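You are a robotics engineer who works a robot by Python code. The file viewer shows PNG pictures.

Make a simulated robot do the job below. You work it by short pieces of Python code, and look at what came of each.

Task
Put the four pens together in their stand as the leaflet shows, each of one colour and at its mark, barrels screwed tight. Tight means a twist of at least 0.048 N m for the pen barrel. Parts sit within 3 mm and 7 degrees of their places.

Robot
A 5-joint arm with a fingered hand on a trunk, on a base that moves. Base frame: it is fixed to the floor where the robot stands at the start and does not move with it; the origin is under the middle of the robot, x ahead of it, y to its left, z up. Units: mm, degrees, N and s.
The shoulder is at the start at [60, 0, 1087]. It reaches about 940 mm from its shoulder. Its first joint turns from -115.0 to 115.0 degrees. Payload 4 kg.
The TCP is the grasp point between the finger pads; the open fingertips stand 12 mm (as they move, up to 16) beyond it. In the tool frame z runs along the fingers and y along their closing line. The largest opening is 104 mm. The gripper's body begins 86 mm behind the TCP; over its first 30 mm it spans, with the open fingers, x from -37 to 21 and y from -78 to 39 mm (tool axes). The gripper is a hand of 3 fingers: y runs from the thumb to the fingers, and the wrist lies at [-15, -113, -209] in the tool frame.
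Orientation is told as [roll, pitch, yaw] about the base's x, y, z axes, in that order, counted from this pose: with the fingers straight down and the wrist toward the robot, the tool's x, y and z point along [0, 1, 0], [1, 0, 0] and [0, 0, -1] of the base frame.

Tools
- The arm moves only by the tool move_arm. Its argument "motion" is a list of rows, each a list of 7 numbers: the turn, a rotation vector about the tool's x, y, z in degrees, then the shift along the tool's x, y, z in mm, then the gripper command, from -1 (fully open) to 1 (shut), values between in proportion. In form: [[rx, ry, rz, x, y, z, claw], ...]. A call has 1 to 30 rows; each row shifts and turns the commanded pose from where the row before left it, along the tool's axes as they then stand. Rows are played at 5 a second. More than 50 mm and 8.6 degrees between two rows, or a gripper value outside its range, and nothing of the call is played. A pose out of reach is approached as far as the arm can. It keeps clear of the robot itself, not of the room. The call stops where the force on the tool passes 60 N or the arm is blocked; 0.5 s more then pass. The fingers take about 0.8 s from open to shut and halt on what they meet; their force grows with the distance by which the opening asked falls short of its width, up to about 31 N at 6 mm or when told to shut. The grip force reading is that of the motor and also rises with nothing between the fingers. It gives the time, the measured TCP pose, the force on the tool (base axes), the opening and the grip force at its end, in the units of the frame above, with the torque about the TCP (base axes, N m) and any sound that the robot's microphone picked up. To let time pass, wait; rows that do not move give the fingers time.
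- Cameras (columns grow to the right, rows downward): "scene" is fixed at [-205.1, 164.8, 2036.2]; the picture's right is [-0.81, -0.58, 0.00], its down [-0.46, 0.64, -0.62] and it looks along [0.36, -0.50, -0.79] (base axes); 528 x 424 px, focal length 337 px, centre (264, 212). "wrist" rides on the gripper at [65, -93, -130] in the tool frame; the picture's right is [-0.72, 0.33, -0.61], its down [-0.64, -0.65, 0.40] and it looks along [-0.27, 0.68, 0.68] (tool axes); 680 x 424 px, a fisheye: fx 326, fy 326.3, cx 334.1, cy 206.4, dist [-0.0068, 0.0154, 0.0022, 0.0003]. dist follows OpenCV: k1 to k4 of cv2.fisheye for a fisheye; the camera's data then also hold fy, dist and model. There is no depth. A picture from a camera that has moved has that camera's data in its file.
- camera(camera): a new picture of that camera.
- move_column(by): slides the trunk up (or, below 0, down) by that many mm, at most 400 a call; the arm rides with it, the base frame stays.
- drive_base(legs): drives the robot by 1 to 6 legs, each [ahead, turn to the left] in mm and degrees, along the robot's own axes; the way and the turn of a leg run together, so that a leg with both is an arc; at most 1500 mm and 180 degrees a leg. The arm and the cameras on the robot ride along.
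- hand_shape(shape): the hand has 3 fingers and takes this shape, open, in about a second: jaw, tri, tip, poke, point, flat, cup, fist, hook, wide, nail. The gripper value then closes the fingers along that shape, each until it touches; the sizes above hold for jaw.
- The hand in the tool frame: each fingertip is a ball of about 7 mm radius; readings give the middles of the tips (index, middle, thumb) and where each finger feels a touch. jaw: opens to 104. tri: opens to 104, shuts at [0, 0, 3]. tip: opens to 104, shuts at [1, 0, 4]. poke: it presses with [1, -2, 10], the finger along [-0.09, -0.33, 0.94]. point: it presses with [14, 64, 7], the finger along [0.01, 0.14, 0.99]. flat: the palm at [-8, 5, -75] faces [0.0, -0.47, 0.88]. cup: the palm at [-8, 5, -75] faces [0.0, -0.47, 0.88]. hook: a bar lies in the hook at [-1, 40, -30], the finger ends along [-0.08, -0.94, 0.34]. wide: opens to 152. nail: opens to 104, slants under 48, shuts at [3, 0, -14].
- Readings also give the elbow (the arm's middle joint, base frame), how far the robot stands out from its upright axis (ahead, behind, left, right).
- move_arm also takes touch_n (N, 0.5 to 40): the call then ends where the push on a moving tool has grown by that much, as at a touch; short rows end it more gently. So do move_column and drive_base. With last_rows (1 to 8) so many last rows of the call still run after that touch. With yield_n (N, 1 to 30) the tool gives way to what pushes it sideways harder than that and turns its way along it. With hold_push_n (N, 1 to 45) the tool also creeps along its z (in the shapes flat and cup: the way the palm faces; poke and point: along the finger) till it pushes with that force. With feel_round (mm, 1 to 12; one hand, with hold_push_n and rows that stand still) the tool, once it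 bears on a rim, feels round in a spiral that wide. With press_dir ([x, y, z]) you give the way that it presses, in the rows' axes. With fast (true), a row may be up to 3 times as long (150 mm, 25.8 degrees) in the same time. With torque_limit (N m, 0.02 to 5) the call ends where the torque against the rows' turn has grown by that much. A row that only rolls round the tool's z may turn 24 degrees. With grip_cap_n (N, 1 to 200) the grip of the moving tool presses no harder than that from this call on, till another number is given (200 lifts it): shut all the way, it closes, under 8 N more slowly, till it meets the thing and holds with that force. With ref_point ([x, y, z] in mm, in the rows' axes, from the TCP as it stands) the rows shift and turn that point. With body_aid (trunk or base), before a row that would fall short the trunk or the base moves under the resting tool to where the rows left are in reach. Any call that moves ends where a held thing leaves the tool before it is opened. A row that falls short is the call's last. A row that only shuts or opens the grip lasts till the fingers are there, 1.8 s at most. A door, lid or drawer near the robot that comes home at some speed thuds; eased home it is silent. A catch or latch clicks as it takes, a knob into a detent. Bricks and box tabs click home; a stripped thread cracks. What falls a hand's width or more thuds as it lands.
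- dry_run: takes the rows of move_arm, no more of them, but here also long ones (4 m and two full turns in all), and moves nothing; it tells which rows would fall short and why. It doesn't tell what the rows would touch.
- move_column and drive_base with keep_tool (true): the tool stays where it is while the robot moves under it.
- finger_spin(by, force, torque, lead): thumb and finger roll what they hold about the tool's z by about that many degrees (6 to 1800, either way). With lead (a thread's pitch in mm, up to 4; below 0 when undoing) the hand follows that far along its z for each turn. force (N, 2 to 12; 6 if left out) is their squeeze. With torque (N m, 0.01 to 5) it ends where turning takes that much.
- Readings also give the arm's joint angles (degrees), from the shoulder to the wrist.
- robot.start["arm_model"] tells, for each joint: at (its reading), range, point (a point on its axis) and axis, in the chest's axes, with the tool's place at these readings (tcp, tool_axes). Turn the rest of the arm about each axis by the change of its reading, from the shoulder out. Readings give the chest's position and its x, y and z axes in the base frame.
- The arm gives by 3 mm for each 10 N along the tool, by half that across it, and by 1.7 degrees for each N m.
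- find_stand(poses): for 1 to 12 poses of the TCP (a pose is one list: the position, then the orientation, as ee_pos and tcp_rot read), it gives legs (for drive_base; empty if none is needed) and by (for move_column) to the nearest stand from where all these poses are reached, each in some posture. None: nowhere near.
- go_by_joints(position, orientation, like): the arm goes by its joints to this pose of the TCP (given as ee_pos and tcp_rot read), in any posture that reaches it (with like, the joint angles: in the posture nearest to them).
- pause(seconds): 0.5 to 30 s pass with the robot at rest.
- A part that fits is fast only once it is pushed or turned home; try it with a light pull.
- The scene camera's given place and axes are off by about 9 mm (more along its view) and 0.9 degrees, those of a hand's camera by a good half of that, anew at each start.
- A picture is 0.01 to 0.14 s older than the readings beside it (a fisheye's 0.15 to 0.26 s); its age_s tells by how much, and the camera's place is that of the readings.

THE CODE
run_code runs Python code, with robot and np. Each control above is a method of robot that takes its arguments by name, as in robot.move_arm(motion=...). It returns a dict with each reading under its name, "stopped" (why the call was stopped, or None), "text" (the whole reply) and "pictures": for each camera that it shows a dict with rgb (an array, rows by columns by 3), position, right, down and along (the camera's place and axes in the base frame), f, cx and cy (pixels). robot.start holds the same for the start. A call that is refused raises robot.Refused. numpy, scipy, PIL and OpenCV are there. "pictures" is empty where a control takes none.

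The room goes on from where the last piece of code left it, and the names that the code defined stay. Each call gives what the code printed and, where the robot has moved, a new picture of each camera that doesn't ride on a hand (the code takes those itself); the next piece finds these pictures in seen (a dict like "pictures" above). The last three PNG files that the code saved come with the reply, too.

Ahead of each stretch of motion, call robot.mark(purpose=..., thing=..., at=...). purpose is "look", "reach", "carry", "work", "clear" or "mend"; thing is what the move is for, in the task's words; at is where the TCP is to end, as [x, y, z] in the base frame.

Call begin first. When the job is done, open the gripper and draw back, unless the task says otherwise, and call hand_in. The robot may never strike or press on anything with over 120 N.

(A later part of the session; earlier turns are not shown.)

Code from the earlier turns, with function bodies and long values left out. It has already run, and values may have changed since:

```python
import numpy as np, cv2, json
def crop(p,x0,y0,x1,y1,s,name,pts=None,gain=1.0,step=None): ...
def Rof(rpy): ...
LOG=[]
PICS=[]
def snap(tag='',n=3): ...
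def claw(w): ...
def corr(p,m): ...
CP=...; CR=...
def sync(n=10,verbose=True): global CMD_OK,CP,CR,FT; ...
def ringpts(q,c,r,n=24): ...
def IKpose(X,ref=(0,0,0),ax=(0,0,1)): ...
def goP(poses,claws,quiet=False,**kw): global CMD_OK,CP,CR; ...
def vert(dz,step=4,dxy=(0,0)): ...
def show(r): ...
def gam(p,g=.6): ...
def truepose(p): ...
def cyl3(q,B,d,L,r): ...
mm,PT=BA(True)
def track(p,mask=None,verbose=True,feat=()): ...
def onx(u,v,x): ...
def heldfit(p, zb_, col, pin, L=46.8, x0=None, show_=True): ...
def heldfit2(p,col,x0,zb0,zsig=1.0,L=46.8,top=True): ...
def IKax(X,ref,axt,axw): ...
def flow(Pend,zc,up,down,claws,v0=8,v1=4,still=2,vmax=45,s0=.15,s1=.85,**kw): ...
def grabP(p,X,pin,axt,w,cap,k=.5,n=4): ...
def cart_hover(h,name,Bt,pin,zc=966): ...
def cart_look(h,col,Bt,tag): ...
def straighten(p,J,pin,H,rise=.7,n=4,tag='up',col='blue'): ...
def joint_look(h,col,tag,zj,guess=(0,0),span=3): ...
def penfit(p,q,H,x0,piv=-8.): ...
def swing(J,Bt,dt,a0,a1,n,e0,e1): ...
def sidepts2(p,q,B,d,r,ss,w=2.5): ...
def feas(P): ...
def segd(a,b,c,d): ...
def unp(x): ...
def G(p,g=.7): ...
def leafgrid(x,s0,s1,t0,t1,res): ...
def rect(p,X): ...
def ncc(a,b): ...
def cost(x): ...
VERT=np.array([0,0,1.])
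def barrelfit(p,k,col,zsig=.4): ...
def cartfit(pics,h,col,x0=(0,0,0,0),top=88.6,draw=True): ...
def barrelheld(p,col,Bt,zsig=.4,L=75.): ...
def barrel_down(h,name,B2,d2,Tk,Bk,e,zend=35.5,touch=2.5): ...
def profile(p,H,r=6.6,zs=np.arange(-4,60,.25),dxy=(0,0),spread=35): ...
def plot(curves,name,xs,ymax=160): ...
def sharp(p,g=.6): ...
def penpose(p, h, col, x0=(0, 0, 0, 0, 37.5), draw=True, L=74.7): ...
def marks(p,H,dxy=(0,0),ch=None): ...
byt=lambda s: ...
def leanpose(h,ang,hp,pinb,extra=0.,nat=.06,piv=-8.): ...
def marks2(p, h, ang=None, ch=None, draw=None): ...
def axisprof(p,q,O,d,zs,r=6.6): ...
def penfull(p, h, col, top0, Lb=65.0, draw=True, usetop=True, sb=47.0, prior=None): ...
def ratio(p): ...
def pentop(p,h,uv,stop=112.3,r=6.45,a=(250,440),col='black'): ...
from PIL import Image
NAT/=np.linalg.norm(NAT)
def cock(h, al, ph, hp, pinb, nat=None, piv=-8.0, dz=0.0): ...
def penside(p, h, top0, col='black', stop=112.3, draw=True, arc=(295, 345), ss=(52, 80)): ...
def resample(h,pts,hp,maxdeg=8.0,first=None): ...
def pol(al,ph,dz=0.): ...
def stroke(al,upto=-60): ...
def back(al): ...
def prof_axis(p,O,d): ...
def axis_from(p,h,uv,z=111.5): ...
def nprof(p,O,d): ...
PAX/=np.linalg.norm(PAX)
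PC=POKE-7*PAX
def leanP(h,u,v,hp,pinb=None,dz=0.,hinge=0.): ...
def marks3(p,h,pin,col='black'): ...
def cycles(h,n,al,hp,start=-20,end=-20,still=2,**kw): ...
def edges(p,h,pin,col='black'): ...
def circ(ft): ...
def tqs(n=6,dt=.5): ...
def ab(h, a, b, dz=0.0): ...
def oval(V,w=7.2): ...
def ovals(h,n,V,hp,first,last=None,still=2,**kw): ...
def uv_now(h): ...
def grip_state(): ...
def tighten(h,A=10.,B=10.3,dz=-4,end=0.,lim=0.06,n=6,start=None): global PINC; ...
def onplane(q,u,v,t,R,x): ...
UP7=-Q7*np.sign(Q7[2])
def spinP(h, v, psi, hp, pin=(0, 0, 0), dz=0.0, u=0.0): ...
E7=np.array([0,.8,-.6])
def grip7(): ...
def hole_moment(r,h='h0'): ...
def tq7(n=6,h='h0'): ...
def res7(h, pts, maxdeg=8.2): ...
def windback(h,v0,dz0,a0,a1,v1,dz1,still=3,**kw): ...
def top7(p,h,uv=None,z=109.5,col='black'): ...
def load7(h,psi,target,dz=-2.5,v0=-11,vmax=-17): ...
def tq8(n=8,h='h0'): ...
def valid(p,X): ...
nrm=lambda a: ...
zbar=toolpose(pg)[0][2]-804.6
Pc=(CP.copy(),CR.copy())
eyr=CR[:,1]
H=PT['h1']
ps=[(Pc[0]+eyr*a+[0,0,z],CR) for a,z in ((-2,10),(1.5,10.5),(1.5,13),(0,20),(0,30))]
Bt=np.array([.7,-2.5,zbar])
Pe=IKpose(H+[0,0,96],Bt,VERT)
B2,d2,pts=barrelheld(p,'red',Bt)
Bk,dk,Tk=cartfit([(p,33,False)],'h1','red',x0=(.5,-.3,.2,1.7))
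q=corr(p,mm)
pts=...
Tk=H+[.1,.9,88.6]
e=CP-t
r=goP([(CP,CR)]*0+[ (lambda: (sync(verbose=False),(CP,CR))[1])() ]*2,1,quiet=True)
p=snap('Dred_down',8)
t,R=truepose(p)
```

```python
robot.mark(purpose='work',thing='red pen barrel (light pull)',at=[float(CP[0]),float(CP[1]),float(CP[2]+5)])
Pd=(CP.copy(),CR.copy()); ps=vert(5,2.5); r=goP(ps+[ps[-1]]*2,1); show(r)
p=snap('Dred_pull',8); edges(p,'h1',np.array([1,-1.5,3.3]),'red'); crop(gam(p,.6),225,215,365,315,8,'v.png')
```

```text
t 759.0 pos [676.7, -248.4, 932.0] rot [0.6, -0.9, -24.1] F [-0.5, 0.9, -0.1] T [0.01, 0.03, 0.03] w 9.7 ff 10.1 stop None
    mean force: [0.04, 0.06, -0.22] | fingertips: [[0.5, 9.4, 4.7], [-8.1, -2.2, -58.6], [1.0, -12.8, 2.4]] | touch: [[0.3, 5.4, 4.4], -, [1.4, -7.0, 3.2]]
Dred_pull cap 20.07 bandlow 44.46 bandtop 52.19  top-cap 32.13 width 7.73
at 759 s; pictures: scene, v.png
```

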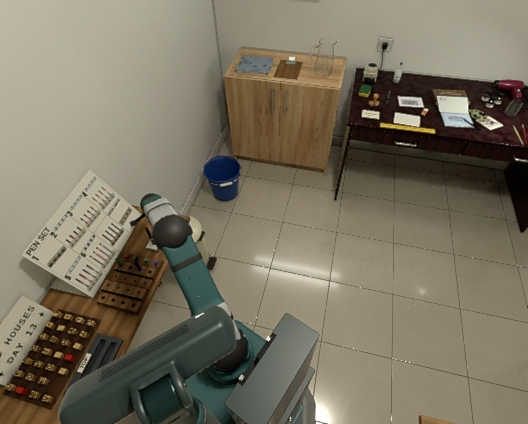

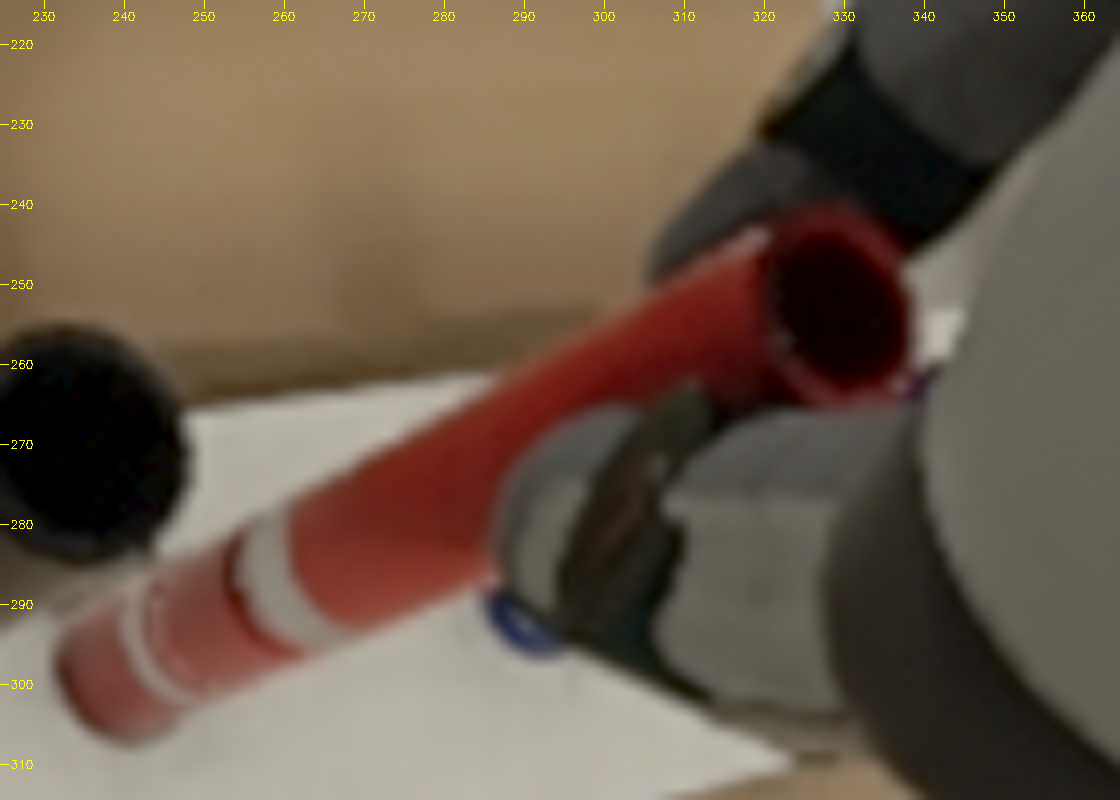

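```python
import collections
import os
Image.fromarray(cv2.resize(PICS[1]['rgb'],None,fx=2,fy=2,interpolation=cv2.INTER_CUBIC)).save('v.png')
Image.fromarray(cv2.resize(PICS[2]['rgb'],None,fx=2,fy=2,interpolation=cv2.INTER_CUBIC)).save('v2.png')
Image.open('l.png').save('v3.png')
```

```text
at 759 s; pictures: v.png, v2.png, v3.png
```

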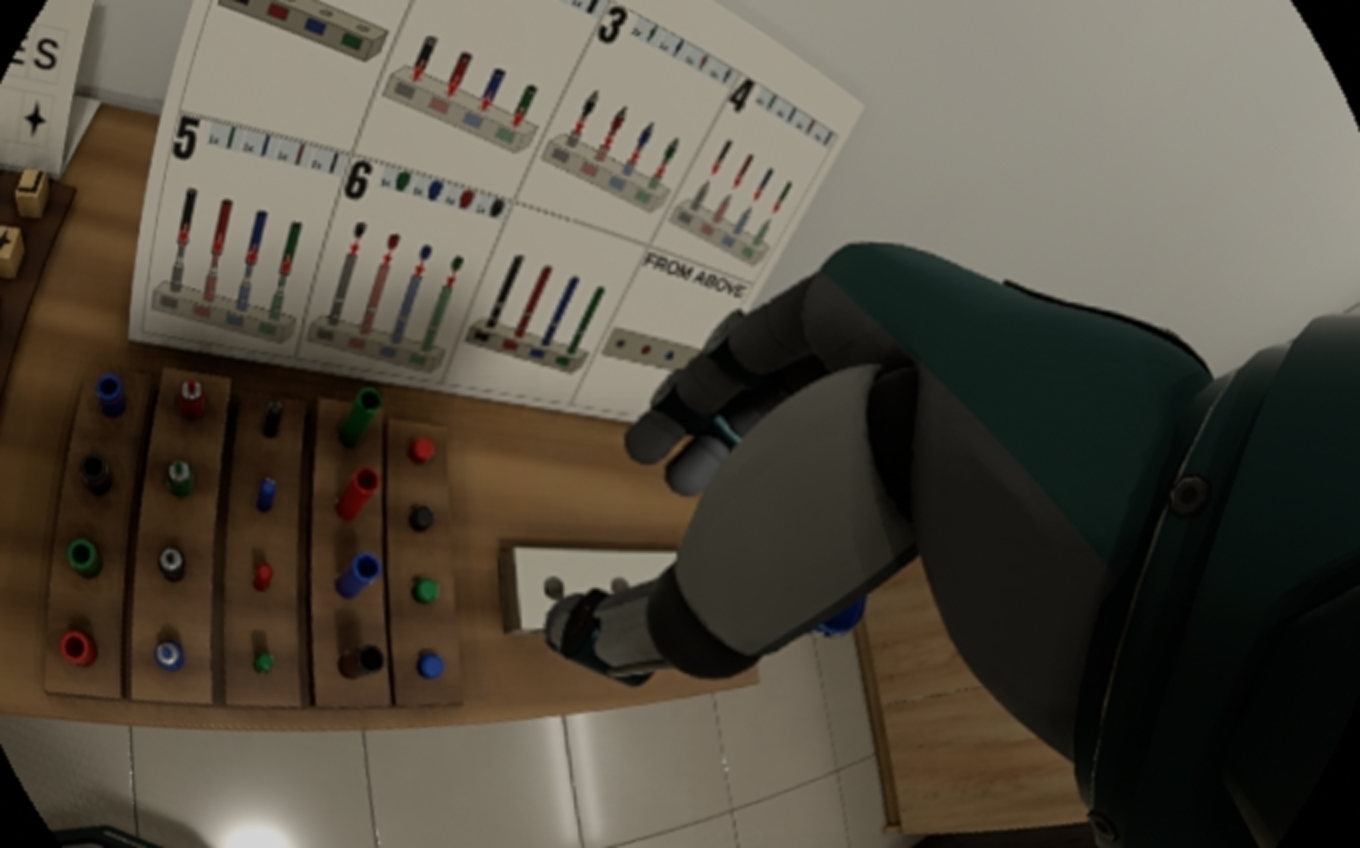

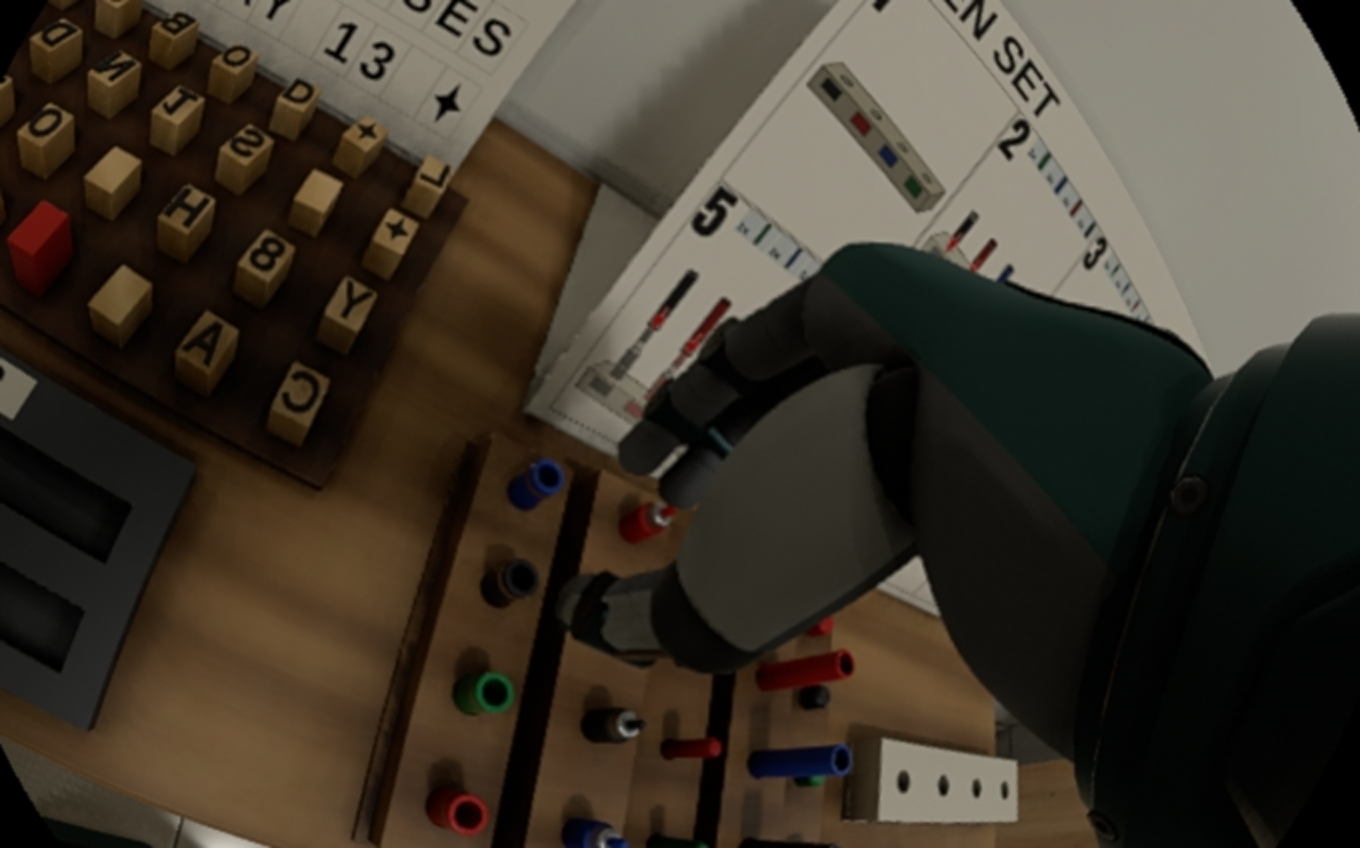

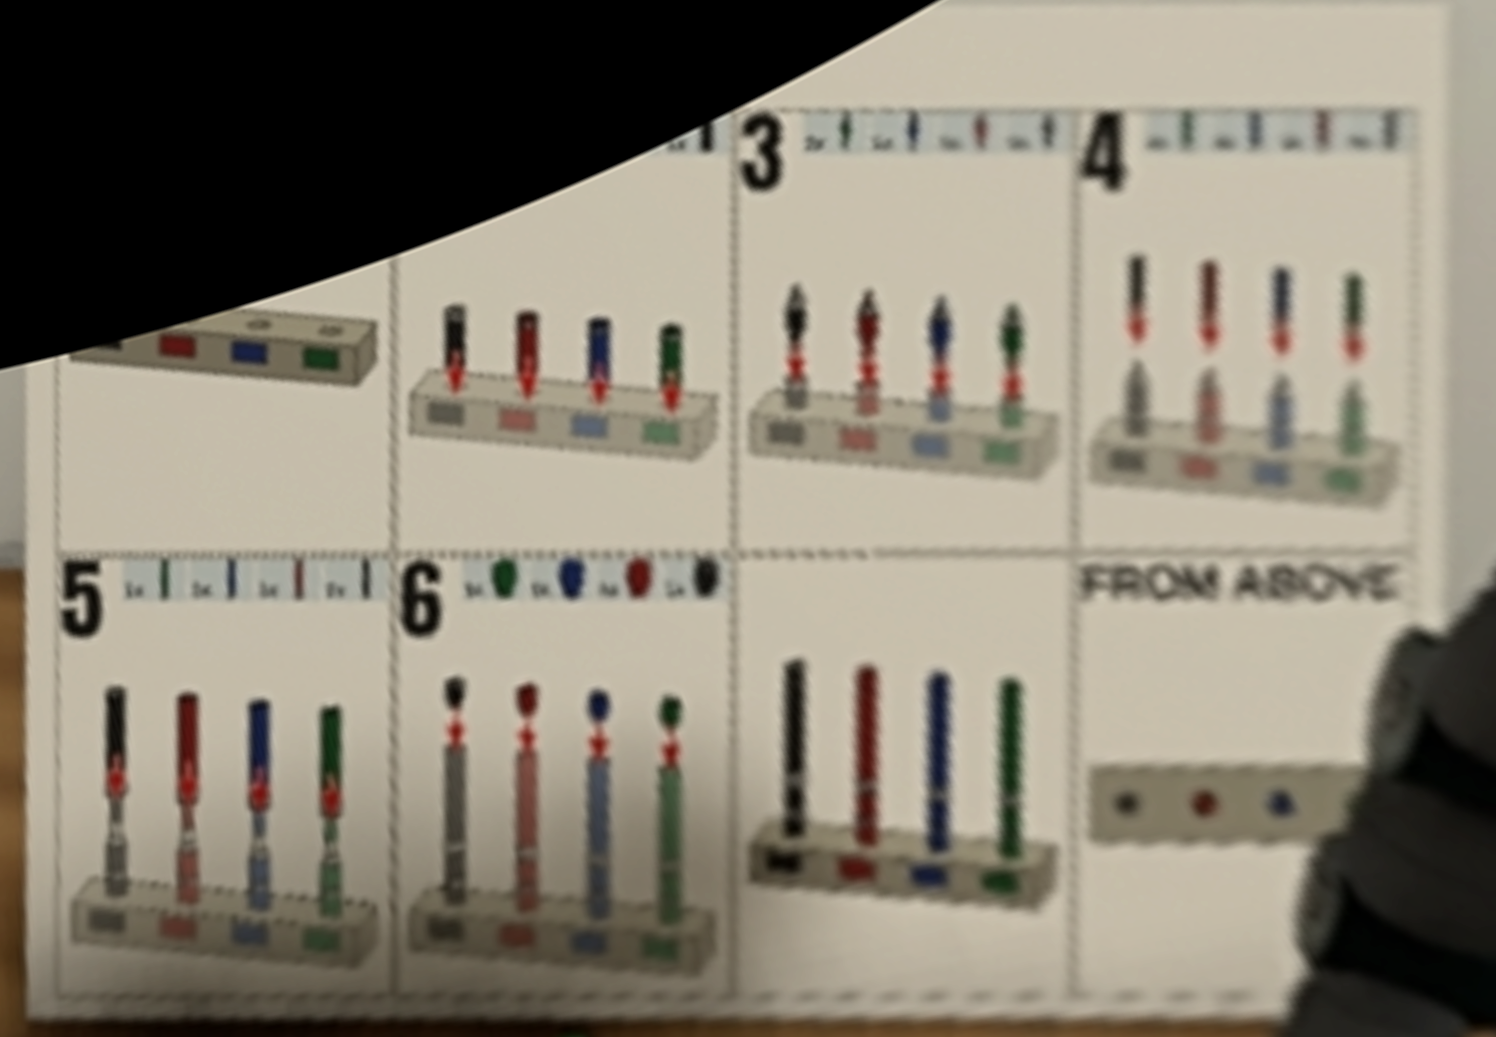

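```python
for i,s in enumerate(LOG):
    if 'fingers rolled' in s['text'] or 'strokes' in s['text']:
        a=LOG[i-1]
        print(i,'from t',a['time'],a['ee_pos'],a['tcp_rot'],a['contact_force'],a['shape'])
        print('   to',s['time'],s['ee_pos'],s['tcp_rot'],s['contact_force'],s['torque'],s['gripper_width'])
        t=s['text'].split('\n'); skip=('shape','joint','elbow','trunk','robot x','stands','chest','time','ee_pos','tcp_rot','contact_force:','torque:','gripper_w','finger_force')
        print('    ',' | '.join(l for l in t if not l.startswith(skip)))
print(len(LOG))
print([(i,p['tag'],p['st']['time']) for i,p in enumerate(PICS)][85:])
```

```text
121 from t 297.4 [656.4, -200.7, 927.2] [0.0, -3.3, -20.0] [0.8, 0.9, 1.7] tip
   to 316.0 [657.7, -200.8, 925.5] [0.0, -3.3, -20.0] [1.4, 0.4, -0.9] [-0.01, 0.0, 0.02] 14.9
     fingertips: [[5.0, 14.4, 3.4], [-8.1, -2.6, -51.6], [-4.3, -15.2, 3.1]] | fingers rolled: 415.0 | strokes: 9
122 from t 316.0 [657.7, -200.8, 925.5] [0.0, -3.3, -20.0] [1.4, 0.4, -0.9] tip
   to 342.3 [657.4, -201.3, 924.7] [0.0, -3.3, -20.0] [-0.3, -0.1, -0.3] [-0.02, 0.01, -0.01] 14.9
     mean force: [-0.05, 0.09, 0.06] | fingertips: [[5.0, 14.4, 3.4], [-7.9, -3.7, -51.2], [-3.3, -14.6, 3.1]] | fingers rolled: 548.0 | strokes: 12
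132 from t 359.3 [672.2, -207.6, 916.3] [0.0, 5.9, -20.1] [-1.2, -0.6, 0.5] tip
   to 369.2 [671.4, -206.3, 915.8] [0.1, 5.9, -20.1] [-0.7, -0.4, 4.4] [-0.01, 0.05, -0.01] 9.7
     mean force: [0.08, -0.07, 3.63] | fingertips: [[0.1, 8.5, 4.1], [-7.4, -2.1, -58.9], [-0.3, -13.2, 1.7]] | touch: [[0.9, 5.0, 4.3], -, [0.4, -8.1, 2.9]] | fingers rolled: 140.0 | strokes: 2 | stopped: the wrist has no room to roll
133 from t 369.2 [671.4, -206.3, 915.8] [0.1, 5.9, -20.1] [-0.7, -0.4, 4.4] tip
   to 380.0 [672.0, -205.6, 914.5] [0.0, 5.9, -20.1] [-0.4, 0.1, 0.7] [0.02, -0.02, 0.01] 14.9
     fingertips: [[6.8, 13.5, 3.6], [-7.5, -3.2, -51.0], [-6.1, -16.3, 2.3]] | fingers rolled: 192.0 | strokes: 5
475
[(85, 'Cred_press2', 206.6), (86, 'Cred_up3', 207.9), (87, 'Cred_press3', 209.7), (88, 'overCblue', 214.9), (89, 'grip', 217.3), (90, 'Cblue_over', 221.3), (91, 'Cblue_over2', 222.4), (92, 'Cblue_touch', 224.1), (93, 'Cblue_up', 225.6), (94, 'Cblue_press', 227.7), (95, 'Cblue_up2', 229.4), (96, 'Cblue_press2', 231.6), (97, 'overCgreen', 236.5), (98, 'grip', 238.9), (99, 'Cgreen_over', 243.1), (100, 'Cgreen_over2', 244.2), (101, 'Cgreen_touch', 246.1), (102, 'Cgreen_up', 248.0), (103, 'Cgreen_push', 249.6), (104, 'Cgreen_up2', 250.6), (105, 'Cgreen_press', 253.5), (106, 'Cgreen_swing', 256.5), (107, 'Cgreen_free', 256.5), (108, 'Cgreen_free2', 256.5), (109, 'chk', 256.5), (110, 'Cgreen_low', 274.8), (111, 'Cgreen_lowgrip', 277.1), (112, 'Cgreen_press2', 279.4), (113, 'Cgreen_press3', 281.6), (114, 'overDblack', 287.3), (115, 'grip', 289.8), (116, 'Dblack_over', 292.9), (117, 'Dblack_down', 297.4), (118, 'Dblack_spin1', 316.0), (119, 'Dblack_spin1b', 316.0), (120, 'Dblack_spin2', 342.3), (121, 'Dblack_pull', 344.6), (122, 'Dblack_clear', 346.5), (123, 'Dblack_rein', 349.9), (124, 'Dblack_press',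 352.4), (125, 'Dblack_ease', 353.5), (126, 'Dblack_pull2', 355.1), (127, 'Dblack_lean', 357.5), (128, 'Dblack_lean2', 359.3), (129, 'Dblack_spin3', 369.2), (130, 'Dblack_spin4', 380.0), (131, 'Dblack_spin4b', 380.0), (132, 'Dblack_re', 382.1), (133, 'now', 382.1), (134, 'regrip', 383.4), (135, 'upr', 386.6), (136, 'over', 390.8), (137, 'press', 394.0), (138, 'press', 397.7), (139, 'over', 399.3), (140, 'regrip', 401.1), (141, 'g0', 402.6), (142, 'c1', 408.6), (143, 'c2', 425.3), (144, 'upr2', 426.8), (145, 'over2', 429.8), (146, 'poke', 432.7), (147, 'poke2', 434.0), (148, 'poke3', 435.8), (149, 'poke4', 436.8), (150, 'poke5', 441.6), (151, 'poke6', 443.2), (152, 'tri', 447.9), (153, 'tri2', 449.6), (154, 'tri3', 451.3), (155, 'k1', 455.6), (156, 'k2', 457.7), (157, 'k3', 478.7), (158, 'k4', 499.0), (159, 'k5', 504.5), (160, 'k6', 506.2), (161, 'k7', 518.4), (162, 'k8', 526.8), (163, 'k9', 530.3), (164, 'slip', 553.0), (165, 'over3', 555.1), (166, 'k10', 596.9), (167, 'k11', 600.5), (168, 'k12', 611.3), (169, 'k13', 622.2), (170, 'k14', 623.6), (171, 'pit1', 626.6), (172, 'pit2', 628.4), (173, 'pit3', 631.3), (174, 'pit4', 665.3), (175, 'pit5', 670.1), (176, 'pit6', 680.2), (177, 'pit7', 693.4), (178, 'pit8', 696.6), (179, 'pit9', 698.3), (180, 'pit10', 702.9), (181, 'free', 731.8), (182, 'over4', 737.5), (183, 'overDred', 740.4), (184, 'grip', 743.2), (185, 'Dred_over', 753.2), (186, 'Dred_down', 758.1), (187, 'Dred_pull', 759.0)]
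at 759 s; pictures: none, as the robot has not moved
```

```python
H0=PT['h0']
last=None
for i,s in enumerate(LOG):
    if s['time']<448 or s['time']>733: continue
    F=np.array(s['mean force'] if 'mean force' in s['text'] else s['contact_force']); t=np.array(s['ee_pos']); O=H0+[0,0,-8]
    M=np.array(s['torque'])+np.cross((t-O)/1000,F); d=(t-O)/np.linalg.norm(t-O)
    key=(tuple(s['ee_pos']),tuple(s['tcp_rot']))
    if key==last: print('   .. ax %.3f'%(M@d),end=''); continue
    last=key
    print('\n',i,s['time'],'lean %.1f'%np.degrees(np.arccos(d[2])),'L %.1f'%(np.linalg.norm(t-O)-8),'q7 %.0f'%s['joint angles'][6],'F',F.round(1),'Fax %.1f'%(F@d),'M %.2f'%np.linalg.norm(M-(M@d)*d),'ax %.3f'%(M@d),'ff',s['finger_force'],(s['stopped'] or '')[:22],end='')
```

```text
4 M 0.15 ax 0.023 ff 9.2 
 352 639.6 lean 10.0 L 97.8 q7 50 F [ 1.7 -2.3  1.6] Fax 1.3 M 0.15 ax -0.033 ff 9.4    .. ax -0.010
 354 644.1 lean 10.0 L 97.1 q7 -48 F [ 4.5 -0.9  7.6] Fax 6.8 M 0.44 ax 0.043 ff 11.7 
 355 645.0 lean 11.1 L 96.8 q7 -48 F [ 5.2 -1.8  7.6] Fax 6.4 M 0.53 ax -0.035 ff 11.6 
 356 647.9 lean 10.9 L 96.0 q7 10 F [ 2.5 -0.2  1.8] Fax 1.3 M 0.04 ax -0.025 ff 12.2 stopped in row 9: the 
 357 648.4 lean 10.9 L 96.0 q7 10 F [ 2.4 -0.7  1.4] Fax 0.9 M 0.09 ax 0.008 ff 12.4 
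 358 648.9 lean 10.9 L 96.1 q7 10 F [ 2.4 -1.1  2. ] Fax 1.5 M 0.13 ax -0.011 ff 11.6    .. ax 0.006   .. ax 0.033   .. ax 0.027   .. ax 0.014   .. ax 0.060
 364 651.9 lean 10.9 L 96.0 q7 10 F [ 2.6 -1.   1.8] Fax 1.3 M 0.13 ax 0.033 ff 11.9 
 365 652.8 lean 11.9 L 95.4 q7 10 F [ 3.3 -0.4  7.8] Fax 7.0 M 0.22 ax -0.014 ff 12.0 
 366 655.8 lean 11.3 L 95.2 q7 62 F [ 4.2 -0.5  6.7] Fax 5.8 M 0.32 ax 0.004 ff 12.0 
 367 656.3 lean 11.3 L 95.2 q7 62 F [ 4.6 -0.5  6. ] Fax 5.0 M 0.40 ax 0.038 ff 11.9    .. ax 0.023   .. ax 0.036
 370 657.9 lean 11.4 L 95.2 q7 62 F [ 4.6 -0.2  6.3] Fax 5.2 M 0.37 ax 0.042 ff 11.8    .. ax 0.040
 372 658.9 lean 11.4 L 95.2 q7 62 F [ 4.1 -0.7  6. ] Fax 5.1 M 0.34 ax 0.006 ff 12.1 
 373 659.4 lean 11.4 L 95.1 q7 62 F [ 4.3 -0.8  5.9] Fax 4.9 M 0.36 ax 0.015 ff 11.9 
 374 659.9 lean 11.4 L 95.1 q7 62 F [ 4.  -0.7  5.7] Fax 4.8 M 0.28 ax 0.001 ff 11.5 
 375 660.9 lean 0.7 L 95.9 q7 62 F [ 2.2 -1.6  0.1] Fax 0.1 M 0.09 ax 0.023 ff 12.0 
 376 665.3 lean 0.4 L 97.7 q7 -55 F [-0.2  0.2 -0.4] Fax -0.4 M 0.02 ax 0.000 ff 0.1 
 377 666.8 lean 0.7 L 97.8 q7 -55 F [ 0.3 -0.2 -0. ] Fax -0.0 M 0.16 ax -0.031 ff 7.0 
 378 668.0 lean 10.7 L 97.5 q7 -55 F [2.8 0.4 4.2] Fax 3.7 M 0.18 ax 0.006 ff 10.0 
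 379 668.7 lean 12.7 L 97.2 q7 -55 F [4.6 0.4 4.9] Fax 3.9 M 0.32 ax -0.022 ff 10.4 
 380 669.4 lean 14.5 L 98.5 q7 -55 F [ 6.  -1.1  5.5] Fax 3.8 M 0.48 ax -0.036 ff 10.1 
 381 670.1 lean 15.0 L 98.0 q7 -55 F [ 6.6 -1.2  7.4] Fax 5.4 M 0.57 ax -0.033 ff 9.6 
 382 672.2 lean 13.4 L 98.8 q7 -5 F [ 3.3  0.  -0.4] Fax -1.1 M 0.22 ax 0.007 ff 6.5 stopped in row 8: the 
 383 672.8 lean 13.2 L 99.2 q7 -5 F [ 3.9 -0.   0.6] Fax -0.2 M 0.22 ax 0.023 ff 10.1 
 384 673.3 lean 13.2 L 99.2 q7 -5 F [ 3.6 -0.3  0.9] Fax 0.1 M 0.21 ax 0.034 ff 10.5 
 385 673.8 lean 13.1 L 99.2 q7 -5 F [ 3.4 -0.4  0.7] Fax -0.1 M 0.23 ax 0.009 ff 10.1 
 386 674.3 lean 13.2 L 99.2 q7 -5 F [ 3.4 -0.2  0.6] Fax -0.2 M 0.23 ax 0.009 ff 10.2 
 387 674.8 lean 13.4 L 98.8 q7 -5 F [ 3.5 -0.5  1.2] Fax 0.3 M 0.22 ax -0.018 ff 9.4    .. ax -0.002
 389 675.8 lean 13.3 L 98.8 q7 -5 F [ 3.2 -0.4  1.6] Fax 0.8 M 0.24 ax -0.024 ff 10.6 
 390 676.3 lean 13.4 L 98.8 q7 -5 F [ 3.5 -0.8  2.1] Fax 1.3 M 0.24 ax 0.022 ff 10.0 
 391 677.8 lean 2.3 L 97.3 q7 -4 F [ 2.  -1.7  1.4] Fax 1.4 M 0.03 ax 0.020 ff 9.9 
 392 680.2 lean 1.5 L 98.0 q7 -38 F [0.  0.3 0. ] Fax 0.0 M 0.02 ax -0.010 ff 0.0 
 393 681.9 lean 1.2 L 98.2 q7 -38 F [1.  0.4 0.2] Fax 0.2 M 0.14 ax 0.014 ff 12.7 
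 394 683.3 lean 11.2 L 96.6 q7 -38 F [ 4.4 -1.   4.5] Fax 3.6 M 0.37 ax 0.036 ff 13.0 
 395 684.2 lean 13.4 L 97.8 q7 -38 F [ 5.2 -0.8  5.1] Fax 3.8 M 0.45 ax 0.003 ff 13.0 
 396 684.9 lean 14.8 L 97.8 q7 -38 F [ 6.  -2.   4.7] Fax 2.9 M 0.56 ax 0.016 ff 13.2 
 397 686.0 lean 13.8 L 98.0 q7 -38 F [10.2 -3.7  6.8] Fax 4.0 M 1.04 ax -0.048 ff 13.2 
 398 689.3 lean 14.1 L 97.0 q7 35 F [ 8.6  1.5 -0.4] Fax -2.0 M 0.86 ax 0.073 ff 13.4 stopped in row 11: the
 399 689.8 lean 14.1 L 96.9 q7 35 F [8.9 1.7 0.1] Fax -1.6 M 0.92 ax 0.104 ff 13.0 
 400 690.3 lean 14.2 L 96.8 q7 35 F [ 9.   2.3 -0.2] Fax -1.9 M 0.97 ax 0.077 ff 12.9    .. ax 0.091
 402 691.3 lean 14.1 L 96.8 q7 35 F [8.6 2.5 0. ] Fax -1.5 M 0.92 ax 0.072 ff 13.2    .. ax 0.126   .. ax 0.098   .. ax 0.145   .. ax 0.071
 407 694.5 lean 7.5 L 96.9 q7 35 F [ 1.3 -1.  -0.3] Fax -0.5 M 0.08 ax -0.000 ff 9.4 
 408 696.6 lean 4.7 L 98.9 q7 35 F [-4.5  8.5  4.5] Fax 5.3 M 0.80 ax 0.065 ff 0.1 
 409 698.3 lean 10.7 L 102.2 q7 35 F [0.5 0.1 6.3] Fax 6.1 M 0.08 ax -0.011 ff 0.1 
 410 699.6 lean 12.6 L 103.9 q7 35 F [ 0.5 -0.1 -0.3] Fax -0.4 M 0.07 ax 0.006 ff 0.1 
 411 702.9 lean 20.9 L 103.5 q7 -45 F [1.6 0.1 0.7] Fax 0.1 M 0.22 ax 0.020 ff 0.1 
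 412 703.6 lean 22.9 L 102.5 q7 -45 F [2.1 0.2 5. ] Fax 3.8 M 0.28 ax -0.014 ff 0.1 
 413 704.3 lean 23.0 L 102.2 q7 -45 F [ 8.1 -3.5  7.6] Fax 3.9 M 0.90 ax -0.194 ff 0.1 
 414 704.9 lean 23.1 L 102.7 q7 -44 F [ 9.5 -4.8  7.7] Fax 3.5 M 1.13 ax -0.173 ff 0.1    .. ax -0.180
 416 705.9 lean 23.1 L 102.6 q7 -44 F [ 9.9 -4.4  7.5] Fax 3.2 M 1.14 ax -0.224 ff 0.1 
 417 706.4 lean 23.0 L 102.5 q7 -44 F [10.2 -4.1  6.9] Fax 2.5 M 1.11 ax -0.201 ff 0.2 
 418 706.9 lean 23.0 L 102.5 q7 -44 F [10.  -3.9  6.8] Fax 2.5 M 1.08 ax -0.190 ff 0.0 
 419 707.4 lean 23.0 L 102.3 q7 -44 F [10.8 -4.   7.1] Fax 2.5 M 1.16 ax -0.214 ff 0.1 
 420 708.5 lean 24.6 L 102.0 q7 -22 F [10.1 -2.8  7.4] Fax 2.5 M 0.98 ax 0.008 ff 0.0 
 421 709.0 lean 24.8 L 102.7 q7 -22 F [10.4 -2.3  6.8] Fax 1.8 M 1.01 ax 0.024 ff 0.0 
 422 709.5 lean 24.7 L 102.6 q7 -22 F [10.7 -2.1  7. ] Fax 1.9 M 1.04 ax 0.027 ff 0.0 
 423 710.0 lean 24.7 L 102.7 q7 -22 F [10.2 -1.9  7.2] Fax 2.3 M 1.00 ax 0.001 ff 0.1 
 424 710.5 lean 24.1 L 101.9 q7 -22 F [10.3 -2.4  7. ] Fax 2.1 M 0.99 ax -0.001 ff 0.0 
 425 711.0 lean 24.2 L 101.8 q7 -22 F [10.1 -2.4  6.4] Fax 1.6 M 0.97 ax 0.011 ff 0.1 
 426 711.5 lean 25.2 L 101.0 q7 -22 F [ 9.8 -2.6  6.4] Fax 1.6 M 0.93 ax -0.006 ff 0.3 
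 427 712.6 lean 25.3 L 101.8 q7 1 F [ 8.7 -1.2  8. ] Fax 3.5 M 0.95 ax 0.100 ff 0.0 
 428 713.2 lean 25.3 L 102.0 q7 1 F [ 7.7 -2.   7.2] Fax 3.1 M 0.85 ax 0.073 ff 0.1 
 429 713.7 lean 24.6 L 101.0 q7 1 F [ 8.  -1.8  7. ] Fax 3.0 M 0.83 ax 0.073 ff 0.0 
 430 714.3 lean 24.8 L 101.4 q7 1 F [ 8.5 -1.6  7.4] Fax 3.1 M 0.90 ax 0.114 ff 0.0 
 431 714.8 lean 24.9 L 102.2 q7 1 F [ 8.4 -1.5  7.4] Fax 3.2 M 0.89 ax -0.038 ff 0.0 
 432 715.3 lean 24.9 L 102.1 q7 1 F [ 8.4 -2.   7. ] Fax 2.8 M 0.90 ax -0.036 ff 0.1 
 433 715.8 lean 24.9 L 102.0 q7 1 F [ 8.2 -2.1  6.5] Fax 2.4 M 0.85 ax -0.027 ff 0.0 
 434 716.9 lean 25.0 L 101.3 q7 20 F [10.1 -1.3  5.1] Fax 0.7 M 0.96 ax 0.171 ff 0.2 
 435 717.4 lean 25.0 L 101.4 q7 20 F [ 9.8 -0.8  4.8] Fax 0.7 M 0.88 ax 0.176 ff 0.0    .. ax 0.155
 437 718.5 lean 25.0 L 101.4 q7 20 F [10.3 -0.5  4.7] Fax 0.4 M 0.94 ax 0.173 ff 0.1    .. ax 0.146
 439 719.5 lean 25.0 L 101.3 q7 20 F [10.5 -0.4  4.3] Fax 0.0 M 0.97 ax 0.134 ff 0.1 
 440 720.0 lean 25.0 L 101.4 q7 20 F [10.2 -0.7  4.7] Fax 0.4 M 0.92 ax 0.158 ff 0.1 
 441 720.5 lean 24.9 L 101.3 q7 20 F [10.5 -0.7  4.8] Fax 0.5 M 0.94 ax 0.152 ff 0.0 
 442 721.0 lean 25.0 L 101.2 q7 20 F [10.5 -1.1  4.8] Fax 0.4 M 1.04 ax 0.112 ff 0.0 
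 443 721.5 lean 24.9 L 101.1 q7 20 F [10.3 -1.1  4.4] Fax 0.1 M 0.97 ax 0.122 ff 0.1 
 444 722.0 lean 24.9 L 101.2 q7 20 F [10.5 -0.4  4. ] Fax -0.2 M 0.96 ax 0.169 ff 0.1 
 445 723.1 lean 23.3 L 99.6 q7 40 F [10.2  1.1  4.6] Fax 1.5 M 1.18 ax 0.266 ff 0.0 
 446 723.6 lean 23.4 L 100.0 q7 40 F [10.3  0.8  5.2] Fax 1.9 M 1.15 ax 0.301 ff 0.0 
 447 724.1 lean 23.5 L 100.2 q7 40 F [10.5  1.2  5.3] Fax 2.0 M 1.16 ax 0.330 ff 0.0 
 448 724.6 lean 23.4 L 100.0 q7 40 F [10.2  1.8  5.4] Fax 2.3 M 1.10 ax 0.311 ff 0.2 
 449 725.1 lean 23.5 L 100.1 q7 40 F [10.1  1.8  5.8] Fax 2.8 M 1.10 ax 0.322 ff 0.1 
 450 725.6 lean 23.5 L 100.2 q7 40 F [10.   2.2  6.1] Fax 3.2 M 1.07 ax 0.305 ff 0.0 
 451 726.1 lean 23.7 L 101.3 q7 40 F [9.9 2.2 6.5] Fax 3.5 M 1.08 ax 0.326 ff 0.0 
 452 726.6 lean 23.7 L 101.5 q7 40 F [9.8 2.2 5.7] Fax 2.8 M 1.04 ax 0.314 ff 0.0 
 453 727.1 lean 23.8 L 101.2 q7 40 F [9.8 2.1 6.4] Fax 3.4 M 1.04 ax 0.302 ff 0.0 
 454 727.6 lean 23.8 L 101.3 q7 40 F [9.8 2.2 5.7] Fax 2.8 M 1.04 ax 0.302 ff 0.0 
 455 728.2 lean 23.8 L 101.6 q7 40 F [9.8 2.4 6.1] Fax 3.2 M 1.03 ax 0.296 ff 0.1 
 456 730.4 lean 13.6 L 104.6 q7 10 F [1.1 2.7 0. ] Fax 0.1 M 0.04 ax 0.005 ff 0.0 
 457 731.3 lean 13.7 L 105.3 q7 10 F [ 0.2  0.  -0.1] Fax -0.1 M 0.02 ax 0.002 ff 0.0 
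 458 731.8 lean 13.7 L 105.2 q7 10 F [-0.  -0.   0.2] Fax 0.2 M 0.01 ax -0.000 ff 0.1
at 759 s; pictures: none, as the robot has not moved
```

```python
print('PC',PC,'PAX',PAX,'UP7',UP7,'E7',E7,'NAT',NAT)
for i,s in enumerate(LOG):
    if 426<s['time']<452:
        R=Rof(s['tcp_rot']); F=np.array(s['mean force'] if 'mean force' in s['text'] else s['contact_force'])
        print(i,s['time'],s['shape'],s['ee_pos'],s['tcp_rot'],'Ftool',(R.T@F).round(1),'Ttool',(R.T@np.array(s['torque'])).round(2),s['fingertips'],s.get('touch') if 'touch:' in s['text'] else '',s['finger_force'])
for t in ['poke','poke3','pit3']:
    p=byt(t); Image.fromarray(cv2.resize(gam(p,.6),None,fx=2,fy=2,interpolation=cv2.INTER_CUBIC)).save({'poke':'v.png','poke3':'v2.png','pit3':'v3.png'}[t])
```

```text
PC [1.63 0.31 3.42] PAX [-0.09 -0.33  0.94] UP7 [ 0.  -0.6 -0.8] E7 [ 0.   0.8 -0.6] NAT [ 0.    0.06 -1.  ]
158 426.8 tip [654.3, -206.6, 919.5] [3.2, -3.4, -24.8] Ftool [-0.1  0.  -0.1] Ttool [0.01 0.02 0.01] [[1.7, 9.9, 4.1], [-9.0, -2.4, -57.2], [0.8, -11.0, 2.4]] [[2.4, 6.0, 4.3], None, [2.5, -4.7, 2.4]] 4.9
159 429.8 tip [656.4, -202.2, 957.8] [0.0, -3.5, -20.1] Ftool [-0.2  0.2  0.1] Ttool [ 0.02 -0.01 -0.01] [[0.2, 21.6, 3.5], [-9.1, -3.2, -48.3], [-0.5, -23.4, 3.2]]  0.2
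160 431.1 tip [672.9, -246.4, 956.7] [3.8, -13.5, -27.2] Ftool [-1.1  0.3  0.1] Ttool [-0.01 -0.01  0.02] [[0.2, 21.6, 3.5], [-9.1, -3.2, -48.3], [-0.5, -23.4, 3.2]]  0.1
161 432.7 poke [672.6, -246.3, 956.9] [3.8, -13.5, -27.2] Ftool [-0.4  0.6 -0.1] Ttool [0.01 0.   0.01] [[2.8, 7.4, 5.4], [-9.3, -4.5, -44.6], [10.3, 1.4, -38.8]]  0.0
162 434.0 poke [673.8, -247.2, 937.8] [3.7, -13.5, -27.2] Ftool [-0.1 -0.   0.1] Ttool [ 0.04  0.01 -0.01] [[1.6, 0.4, 3.2], [-8.6, -4.3, -46.6], [6.0, -3.4, -41.8]]  0.1
163 435.8 poke [674.5, -245.6, 927.3] [3.8, -14.1, -27.4] Ftool [ 0.7  3.1 -8.1] Ttool [-0.06  0.02  0.  ] [[1.9, 1.9, 3.6], [-8.6, -4.3, -46.6], [6.2, -4.5, -41.0]] [[0.9, 4.3, 11.0], None, None] 0.1
164 436.8 poke [673.1, -246.3, 926.3] [3.7, -14.2, -27.3] Ftool [  1.1   4.3 -13.5] Ttool [-0.03  0.05  0.03] [[3.2, -2.3, 1.6], [-8.6, -4.3, -46.6], [6.2, -4.5, -41.0]] [[0.8, 0.9, 8.8], None, None] 0.0
165 438.5 poke [674.5, -249.5, 925.8] [5.5, -20.0, -28.9] Ftool [  1.1   5.5 -13.2] Ttool [-0.06  0.02  0.  ] [[1.7, -0.3, 3.7], [-8.6, -4.3, -46.6], [6.2, -4.5, -41.0]] [[1.3, 1.7, 10.2], None, None] 0.0
166 439.4 poke [674.6, -247.9, 924.9] [5.7, -20.0, -28.9] Ftool [  2.1   5.8 -16.6] Ttool [ 0.02  0.03 -0.04] [[3.1, -2.7, 2.0], [-8.6, -4.3, -46.6], [6.2, -4.5, -41.0]] [[1.5, -3.9, 6.6], None, None] 0.2
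167 440.3 poke [675.3, -247.0, 924.9] [5.6, -20.3, -28.9] Ftool [  2.3   7.1 -20.5] Ttool [-0.08  0.02  0.03] [[2.4, 1.8, 3.5], [-8.6, -4.3, -46.6], [6.2, -4.5, -41.0]] [[1.7, 1.0, 6.8], None, None] 0.0
168 441.6 poke [674.1, -248.0, 924.8] [5.8, -20.3, -29.0] Ftool [  2.9   9.2 -24.9] Ttool [ 0.    0.02 -0.  ] [[3.7, -2.2, 1.9], [-8.6, -4.3, -46.6], [6.2, -4.5, -41.0]] [[2.1, -3.5, 5.1], None, None] 0.0
169 443.2 poke [673.4, -251.3, 925.4] [5.4, -19.8, -29.1] Ftool [  0.8   3.9 -10.2] Ttool [-0.01  0.03  0.01] [[2.0, -0.8, 2.7], [-8.6, -4.3, -46.6], [6.2, -4.5, -41.0]] [[1.7, -1.9, 6.7], None, None] 0.1
170 445.3 poke [672.7, -239.2, 965.8] [0.0, -3.3, -22.6] Ftool [-0.5 -0.5  0.1] Ttool [ 0.01 -0.   -0.  ] [[2.0, -0.1, 2.1], [-8.6, -4.3, -46.6], [6.2, -4.5, -41.0]]  0.0
171 446.2 tri [672.7, -239.1, 965.7] [0.0, -3.3, -22.6] Ftool [0.  0.5 0.9] Ttool [ 0.02  0.05 -0.02] [[7.2, 56.0, 3.4], [-8.8, 52.1, 4.2], [0.1, -57.0, 1.2]]  0.0
172 447.9 tri [658.3, -201.2, 958.2] [-0.1, -3.6, -20.0] Ftool [-0.1 -0.3 -0.1] Ttool [ 0.01 -0.   -0.  ] [[8.0, 13.8, 3.7], [-8.7, 15.0, 2.1], [1.4, -12.2, 1.0]]  0.0
173 449.6 tri [655.4, -200.0, 917.7] [0.1, -3.5, -20.1] Ftool [-0.1 -0.1 -0. ] Ttool [ 0.02 -0.02 -0.  ] [[9.5, 22.1, 3.5], [-9.2, 21.4, 3.5], [0.0, -23.0, 2.9]]  0.2
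174 451.3 tri [655.4, -199.9, 917.8] [0.0, -3.6, -20.0] Ftool [-0.  -0.2 -0.3] Ttool [-0.02 -0.    0.03] [[9.0, 5.0, 3.9], [-7.6, 9.5, 4.4], [-0.5, -11.3, 2.9]] [[4.3, 1.8, 3.9], [-6.5, 5.7, 3.3], [-1.3, -6.0, 3.3]] 10.3
at 759 s; pictures: v.png, v2.png, v3.png
```

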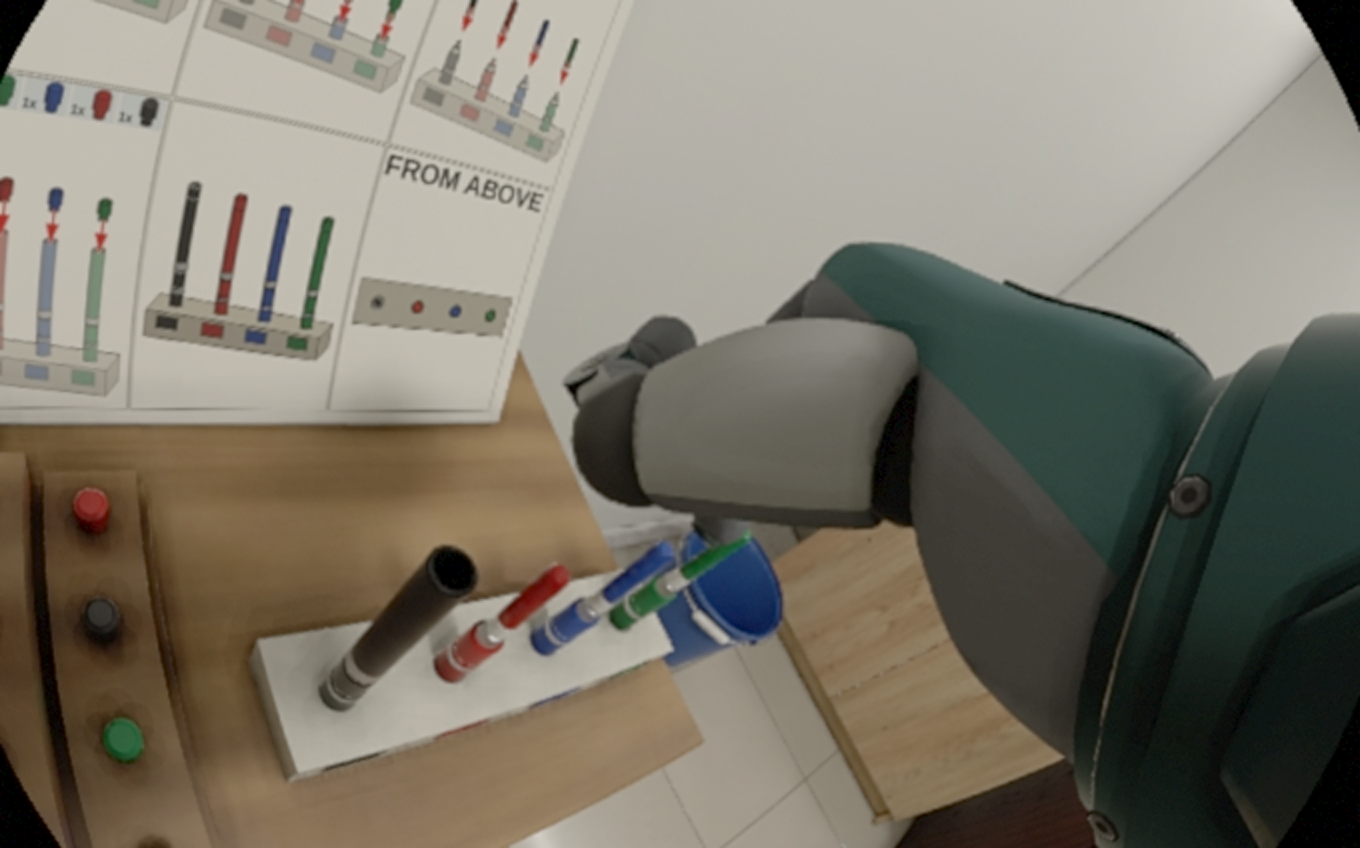

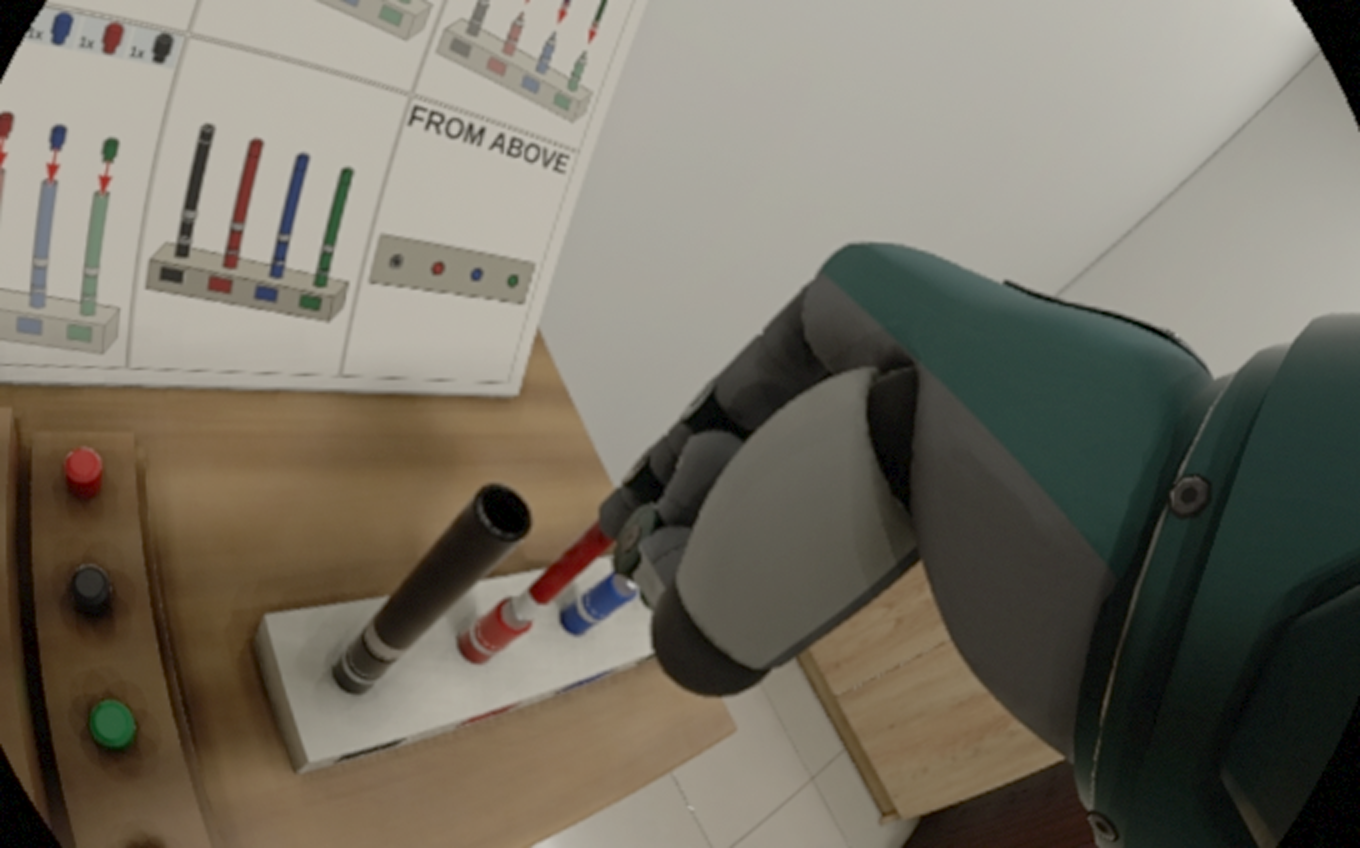

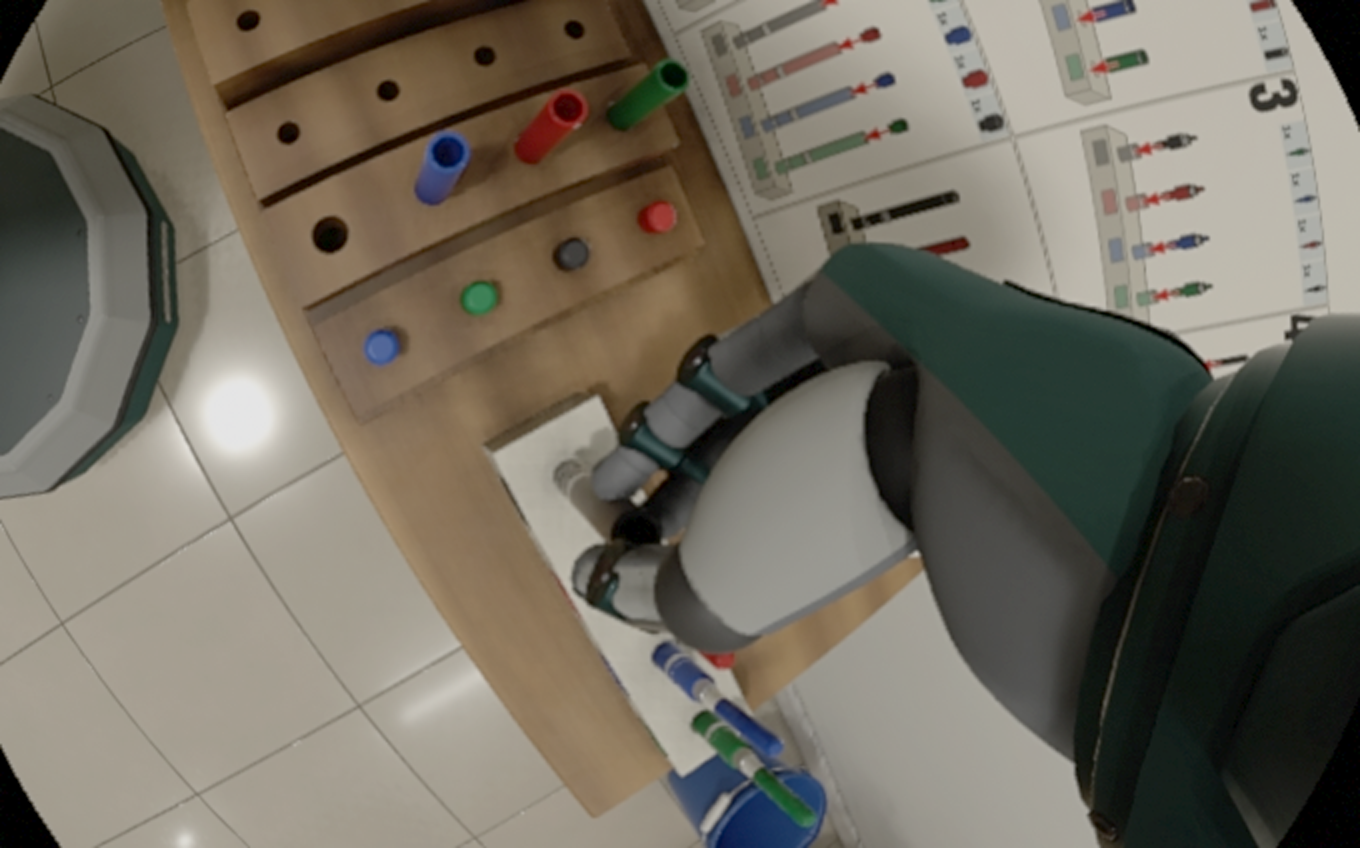

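```python
H=PT['h1']
robot.mark(purpose='clear',thing='red pen barrel',at=[float(Pd[0][0]),float(Pd[0][1]),962.])
P1=(Pd[0]+[0,0,.5],Pd[1])
ps=[(Pd[0]+[0,0,2.5],Pd[1]),P1,P1,P1,P1]+[(Pd[0]+[0,0,z],Pd[1]) for z in (5,14,25,33,36,36,36)]
r=goP(ps,[1,1,1,claw(26),claw(26)]+[claw(28)]*7); show(r)
p=snap('redfree',4); track(p)
Image.fromarray(cv2.resize(gam(p,.6),None,fx=2,fy=2,interpolation=cv2.INTER_CUBIC)).save('v.png')
```

```text
t 762.1 pos [675.3, -247.2, 962.1] rot [0.6, -0.9, -24.1] F [0.1, 0.2, 0.3] T [-0.02, 0.0, -0.02] w 29.0 ff 0.0 stop None
    mean force: [-0.09, -0.29, 0.16] | fingertips: [[-0.2, 21.0, 3.5], [-8.6, -4.0, -47.2], [0.3, -21.7, 3.2]]
track dp [ 0.92 -0.14 -0.79 -0.   -0.01  0.  ] {'back': 50, 'front': 65, 'left': 23}
at 762 s; pictures: scene, v.png
```

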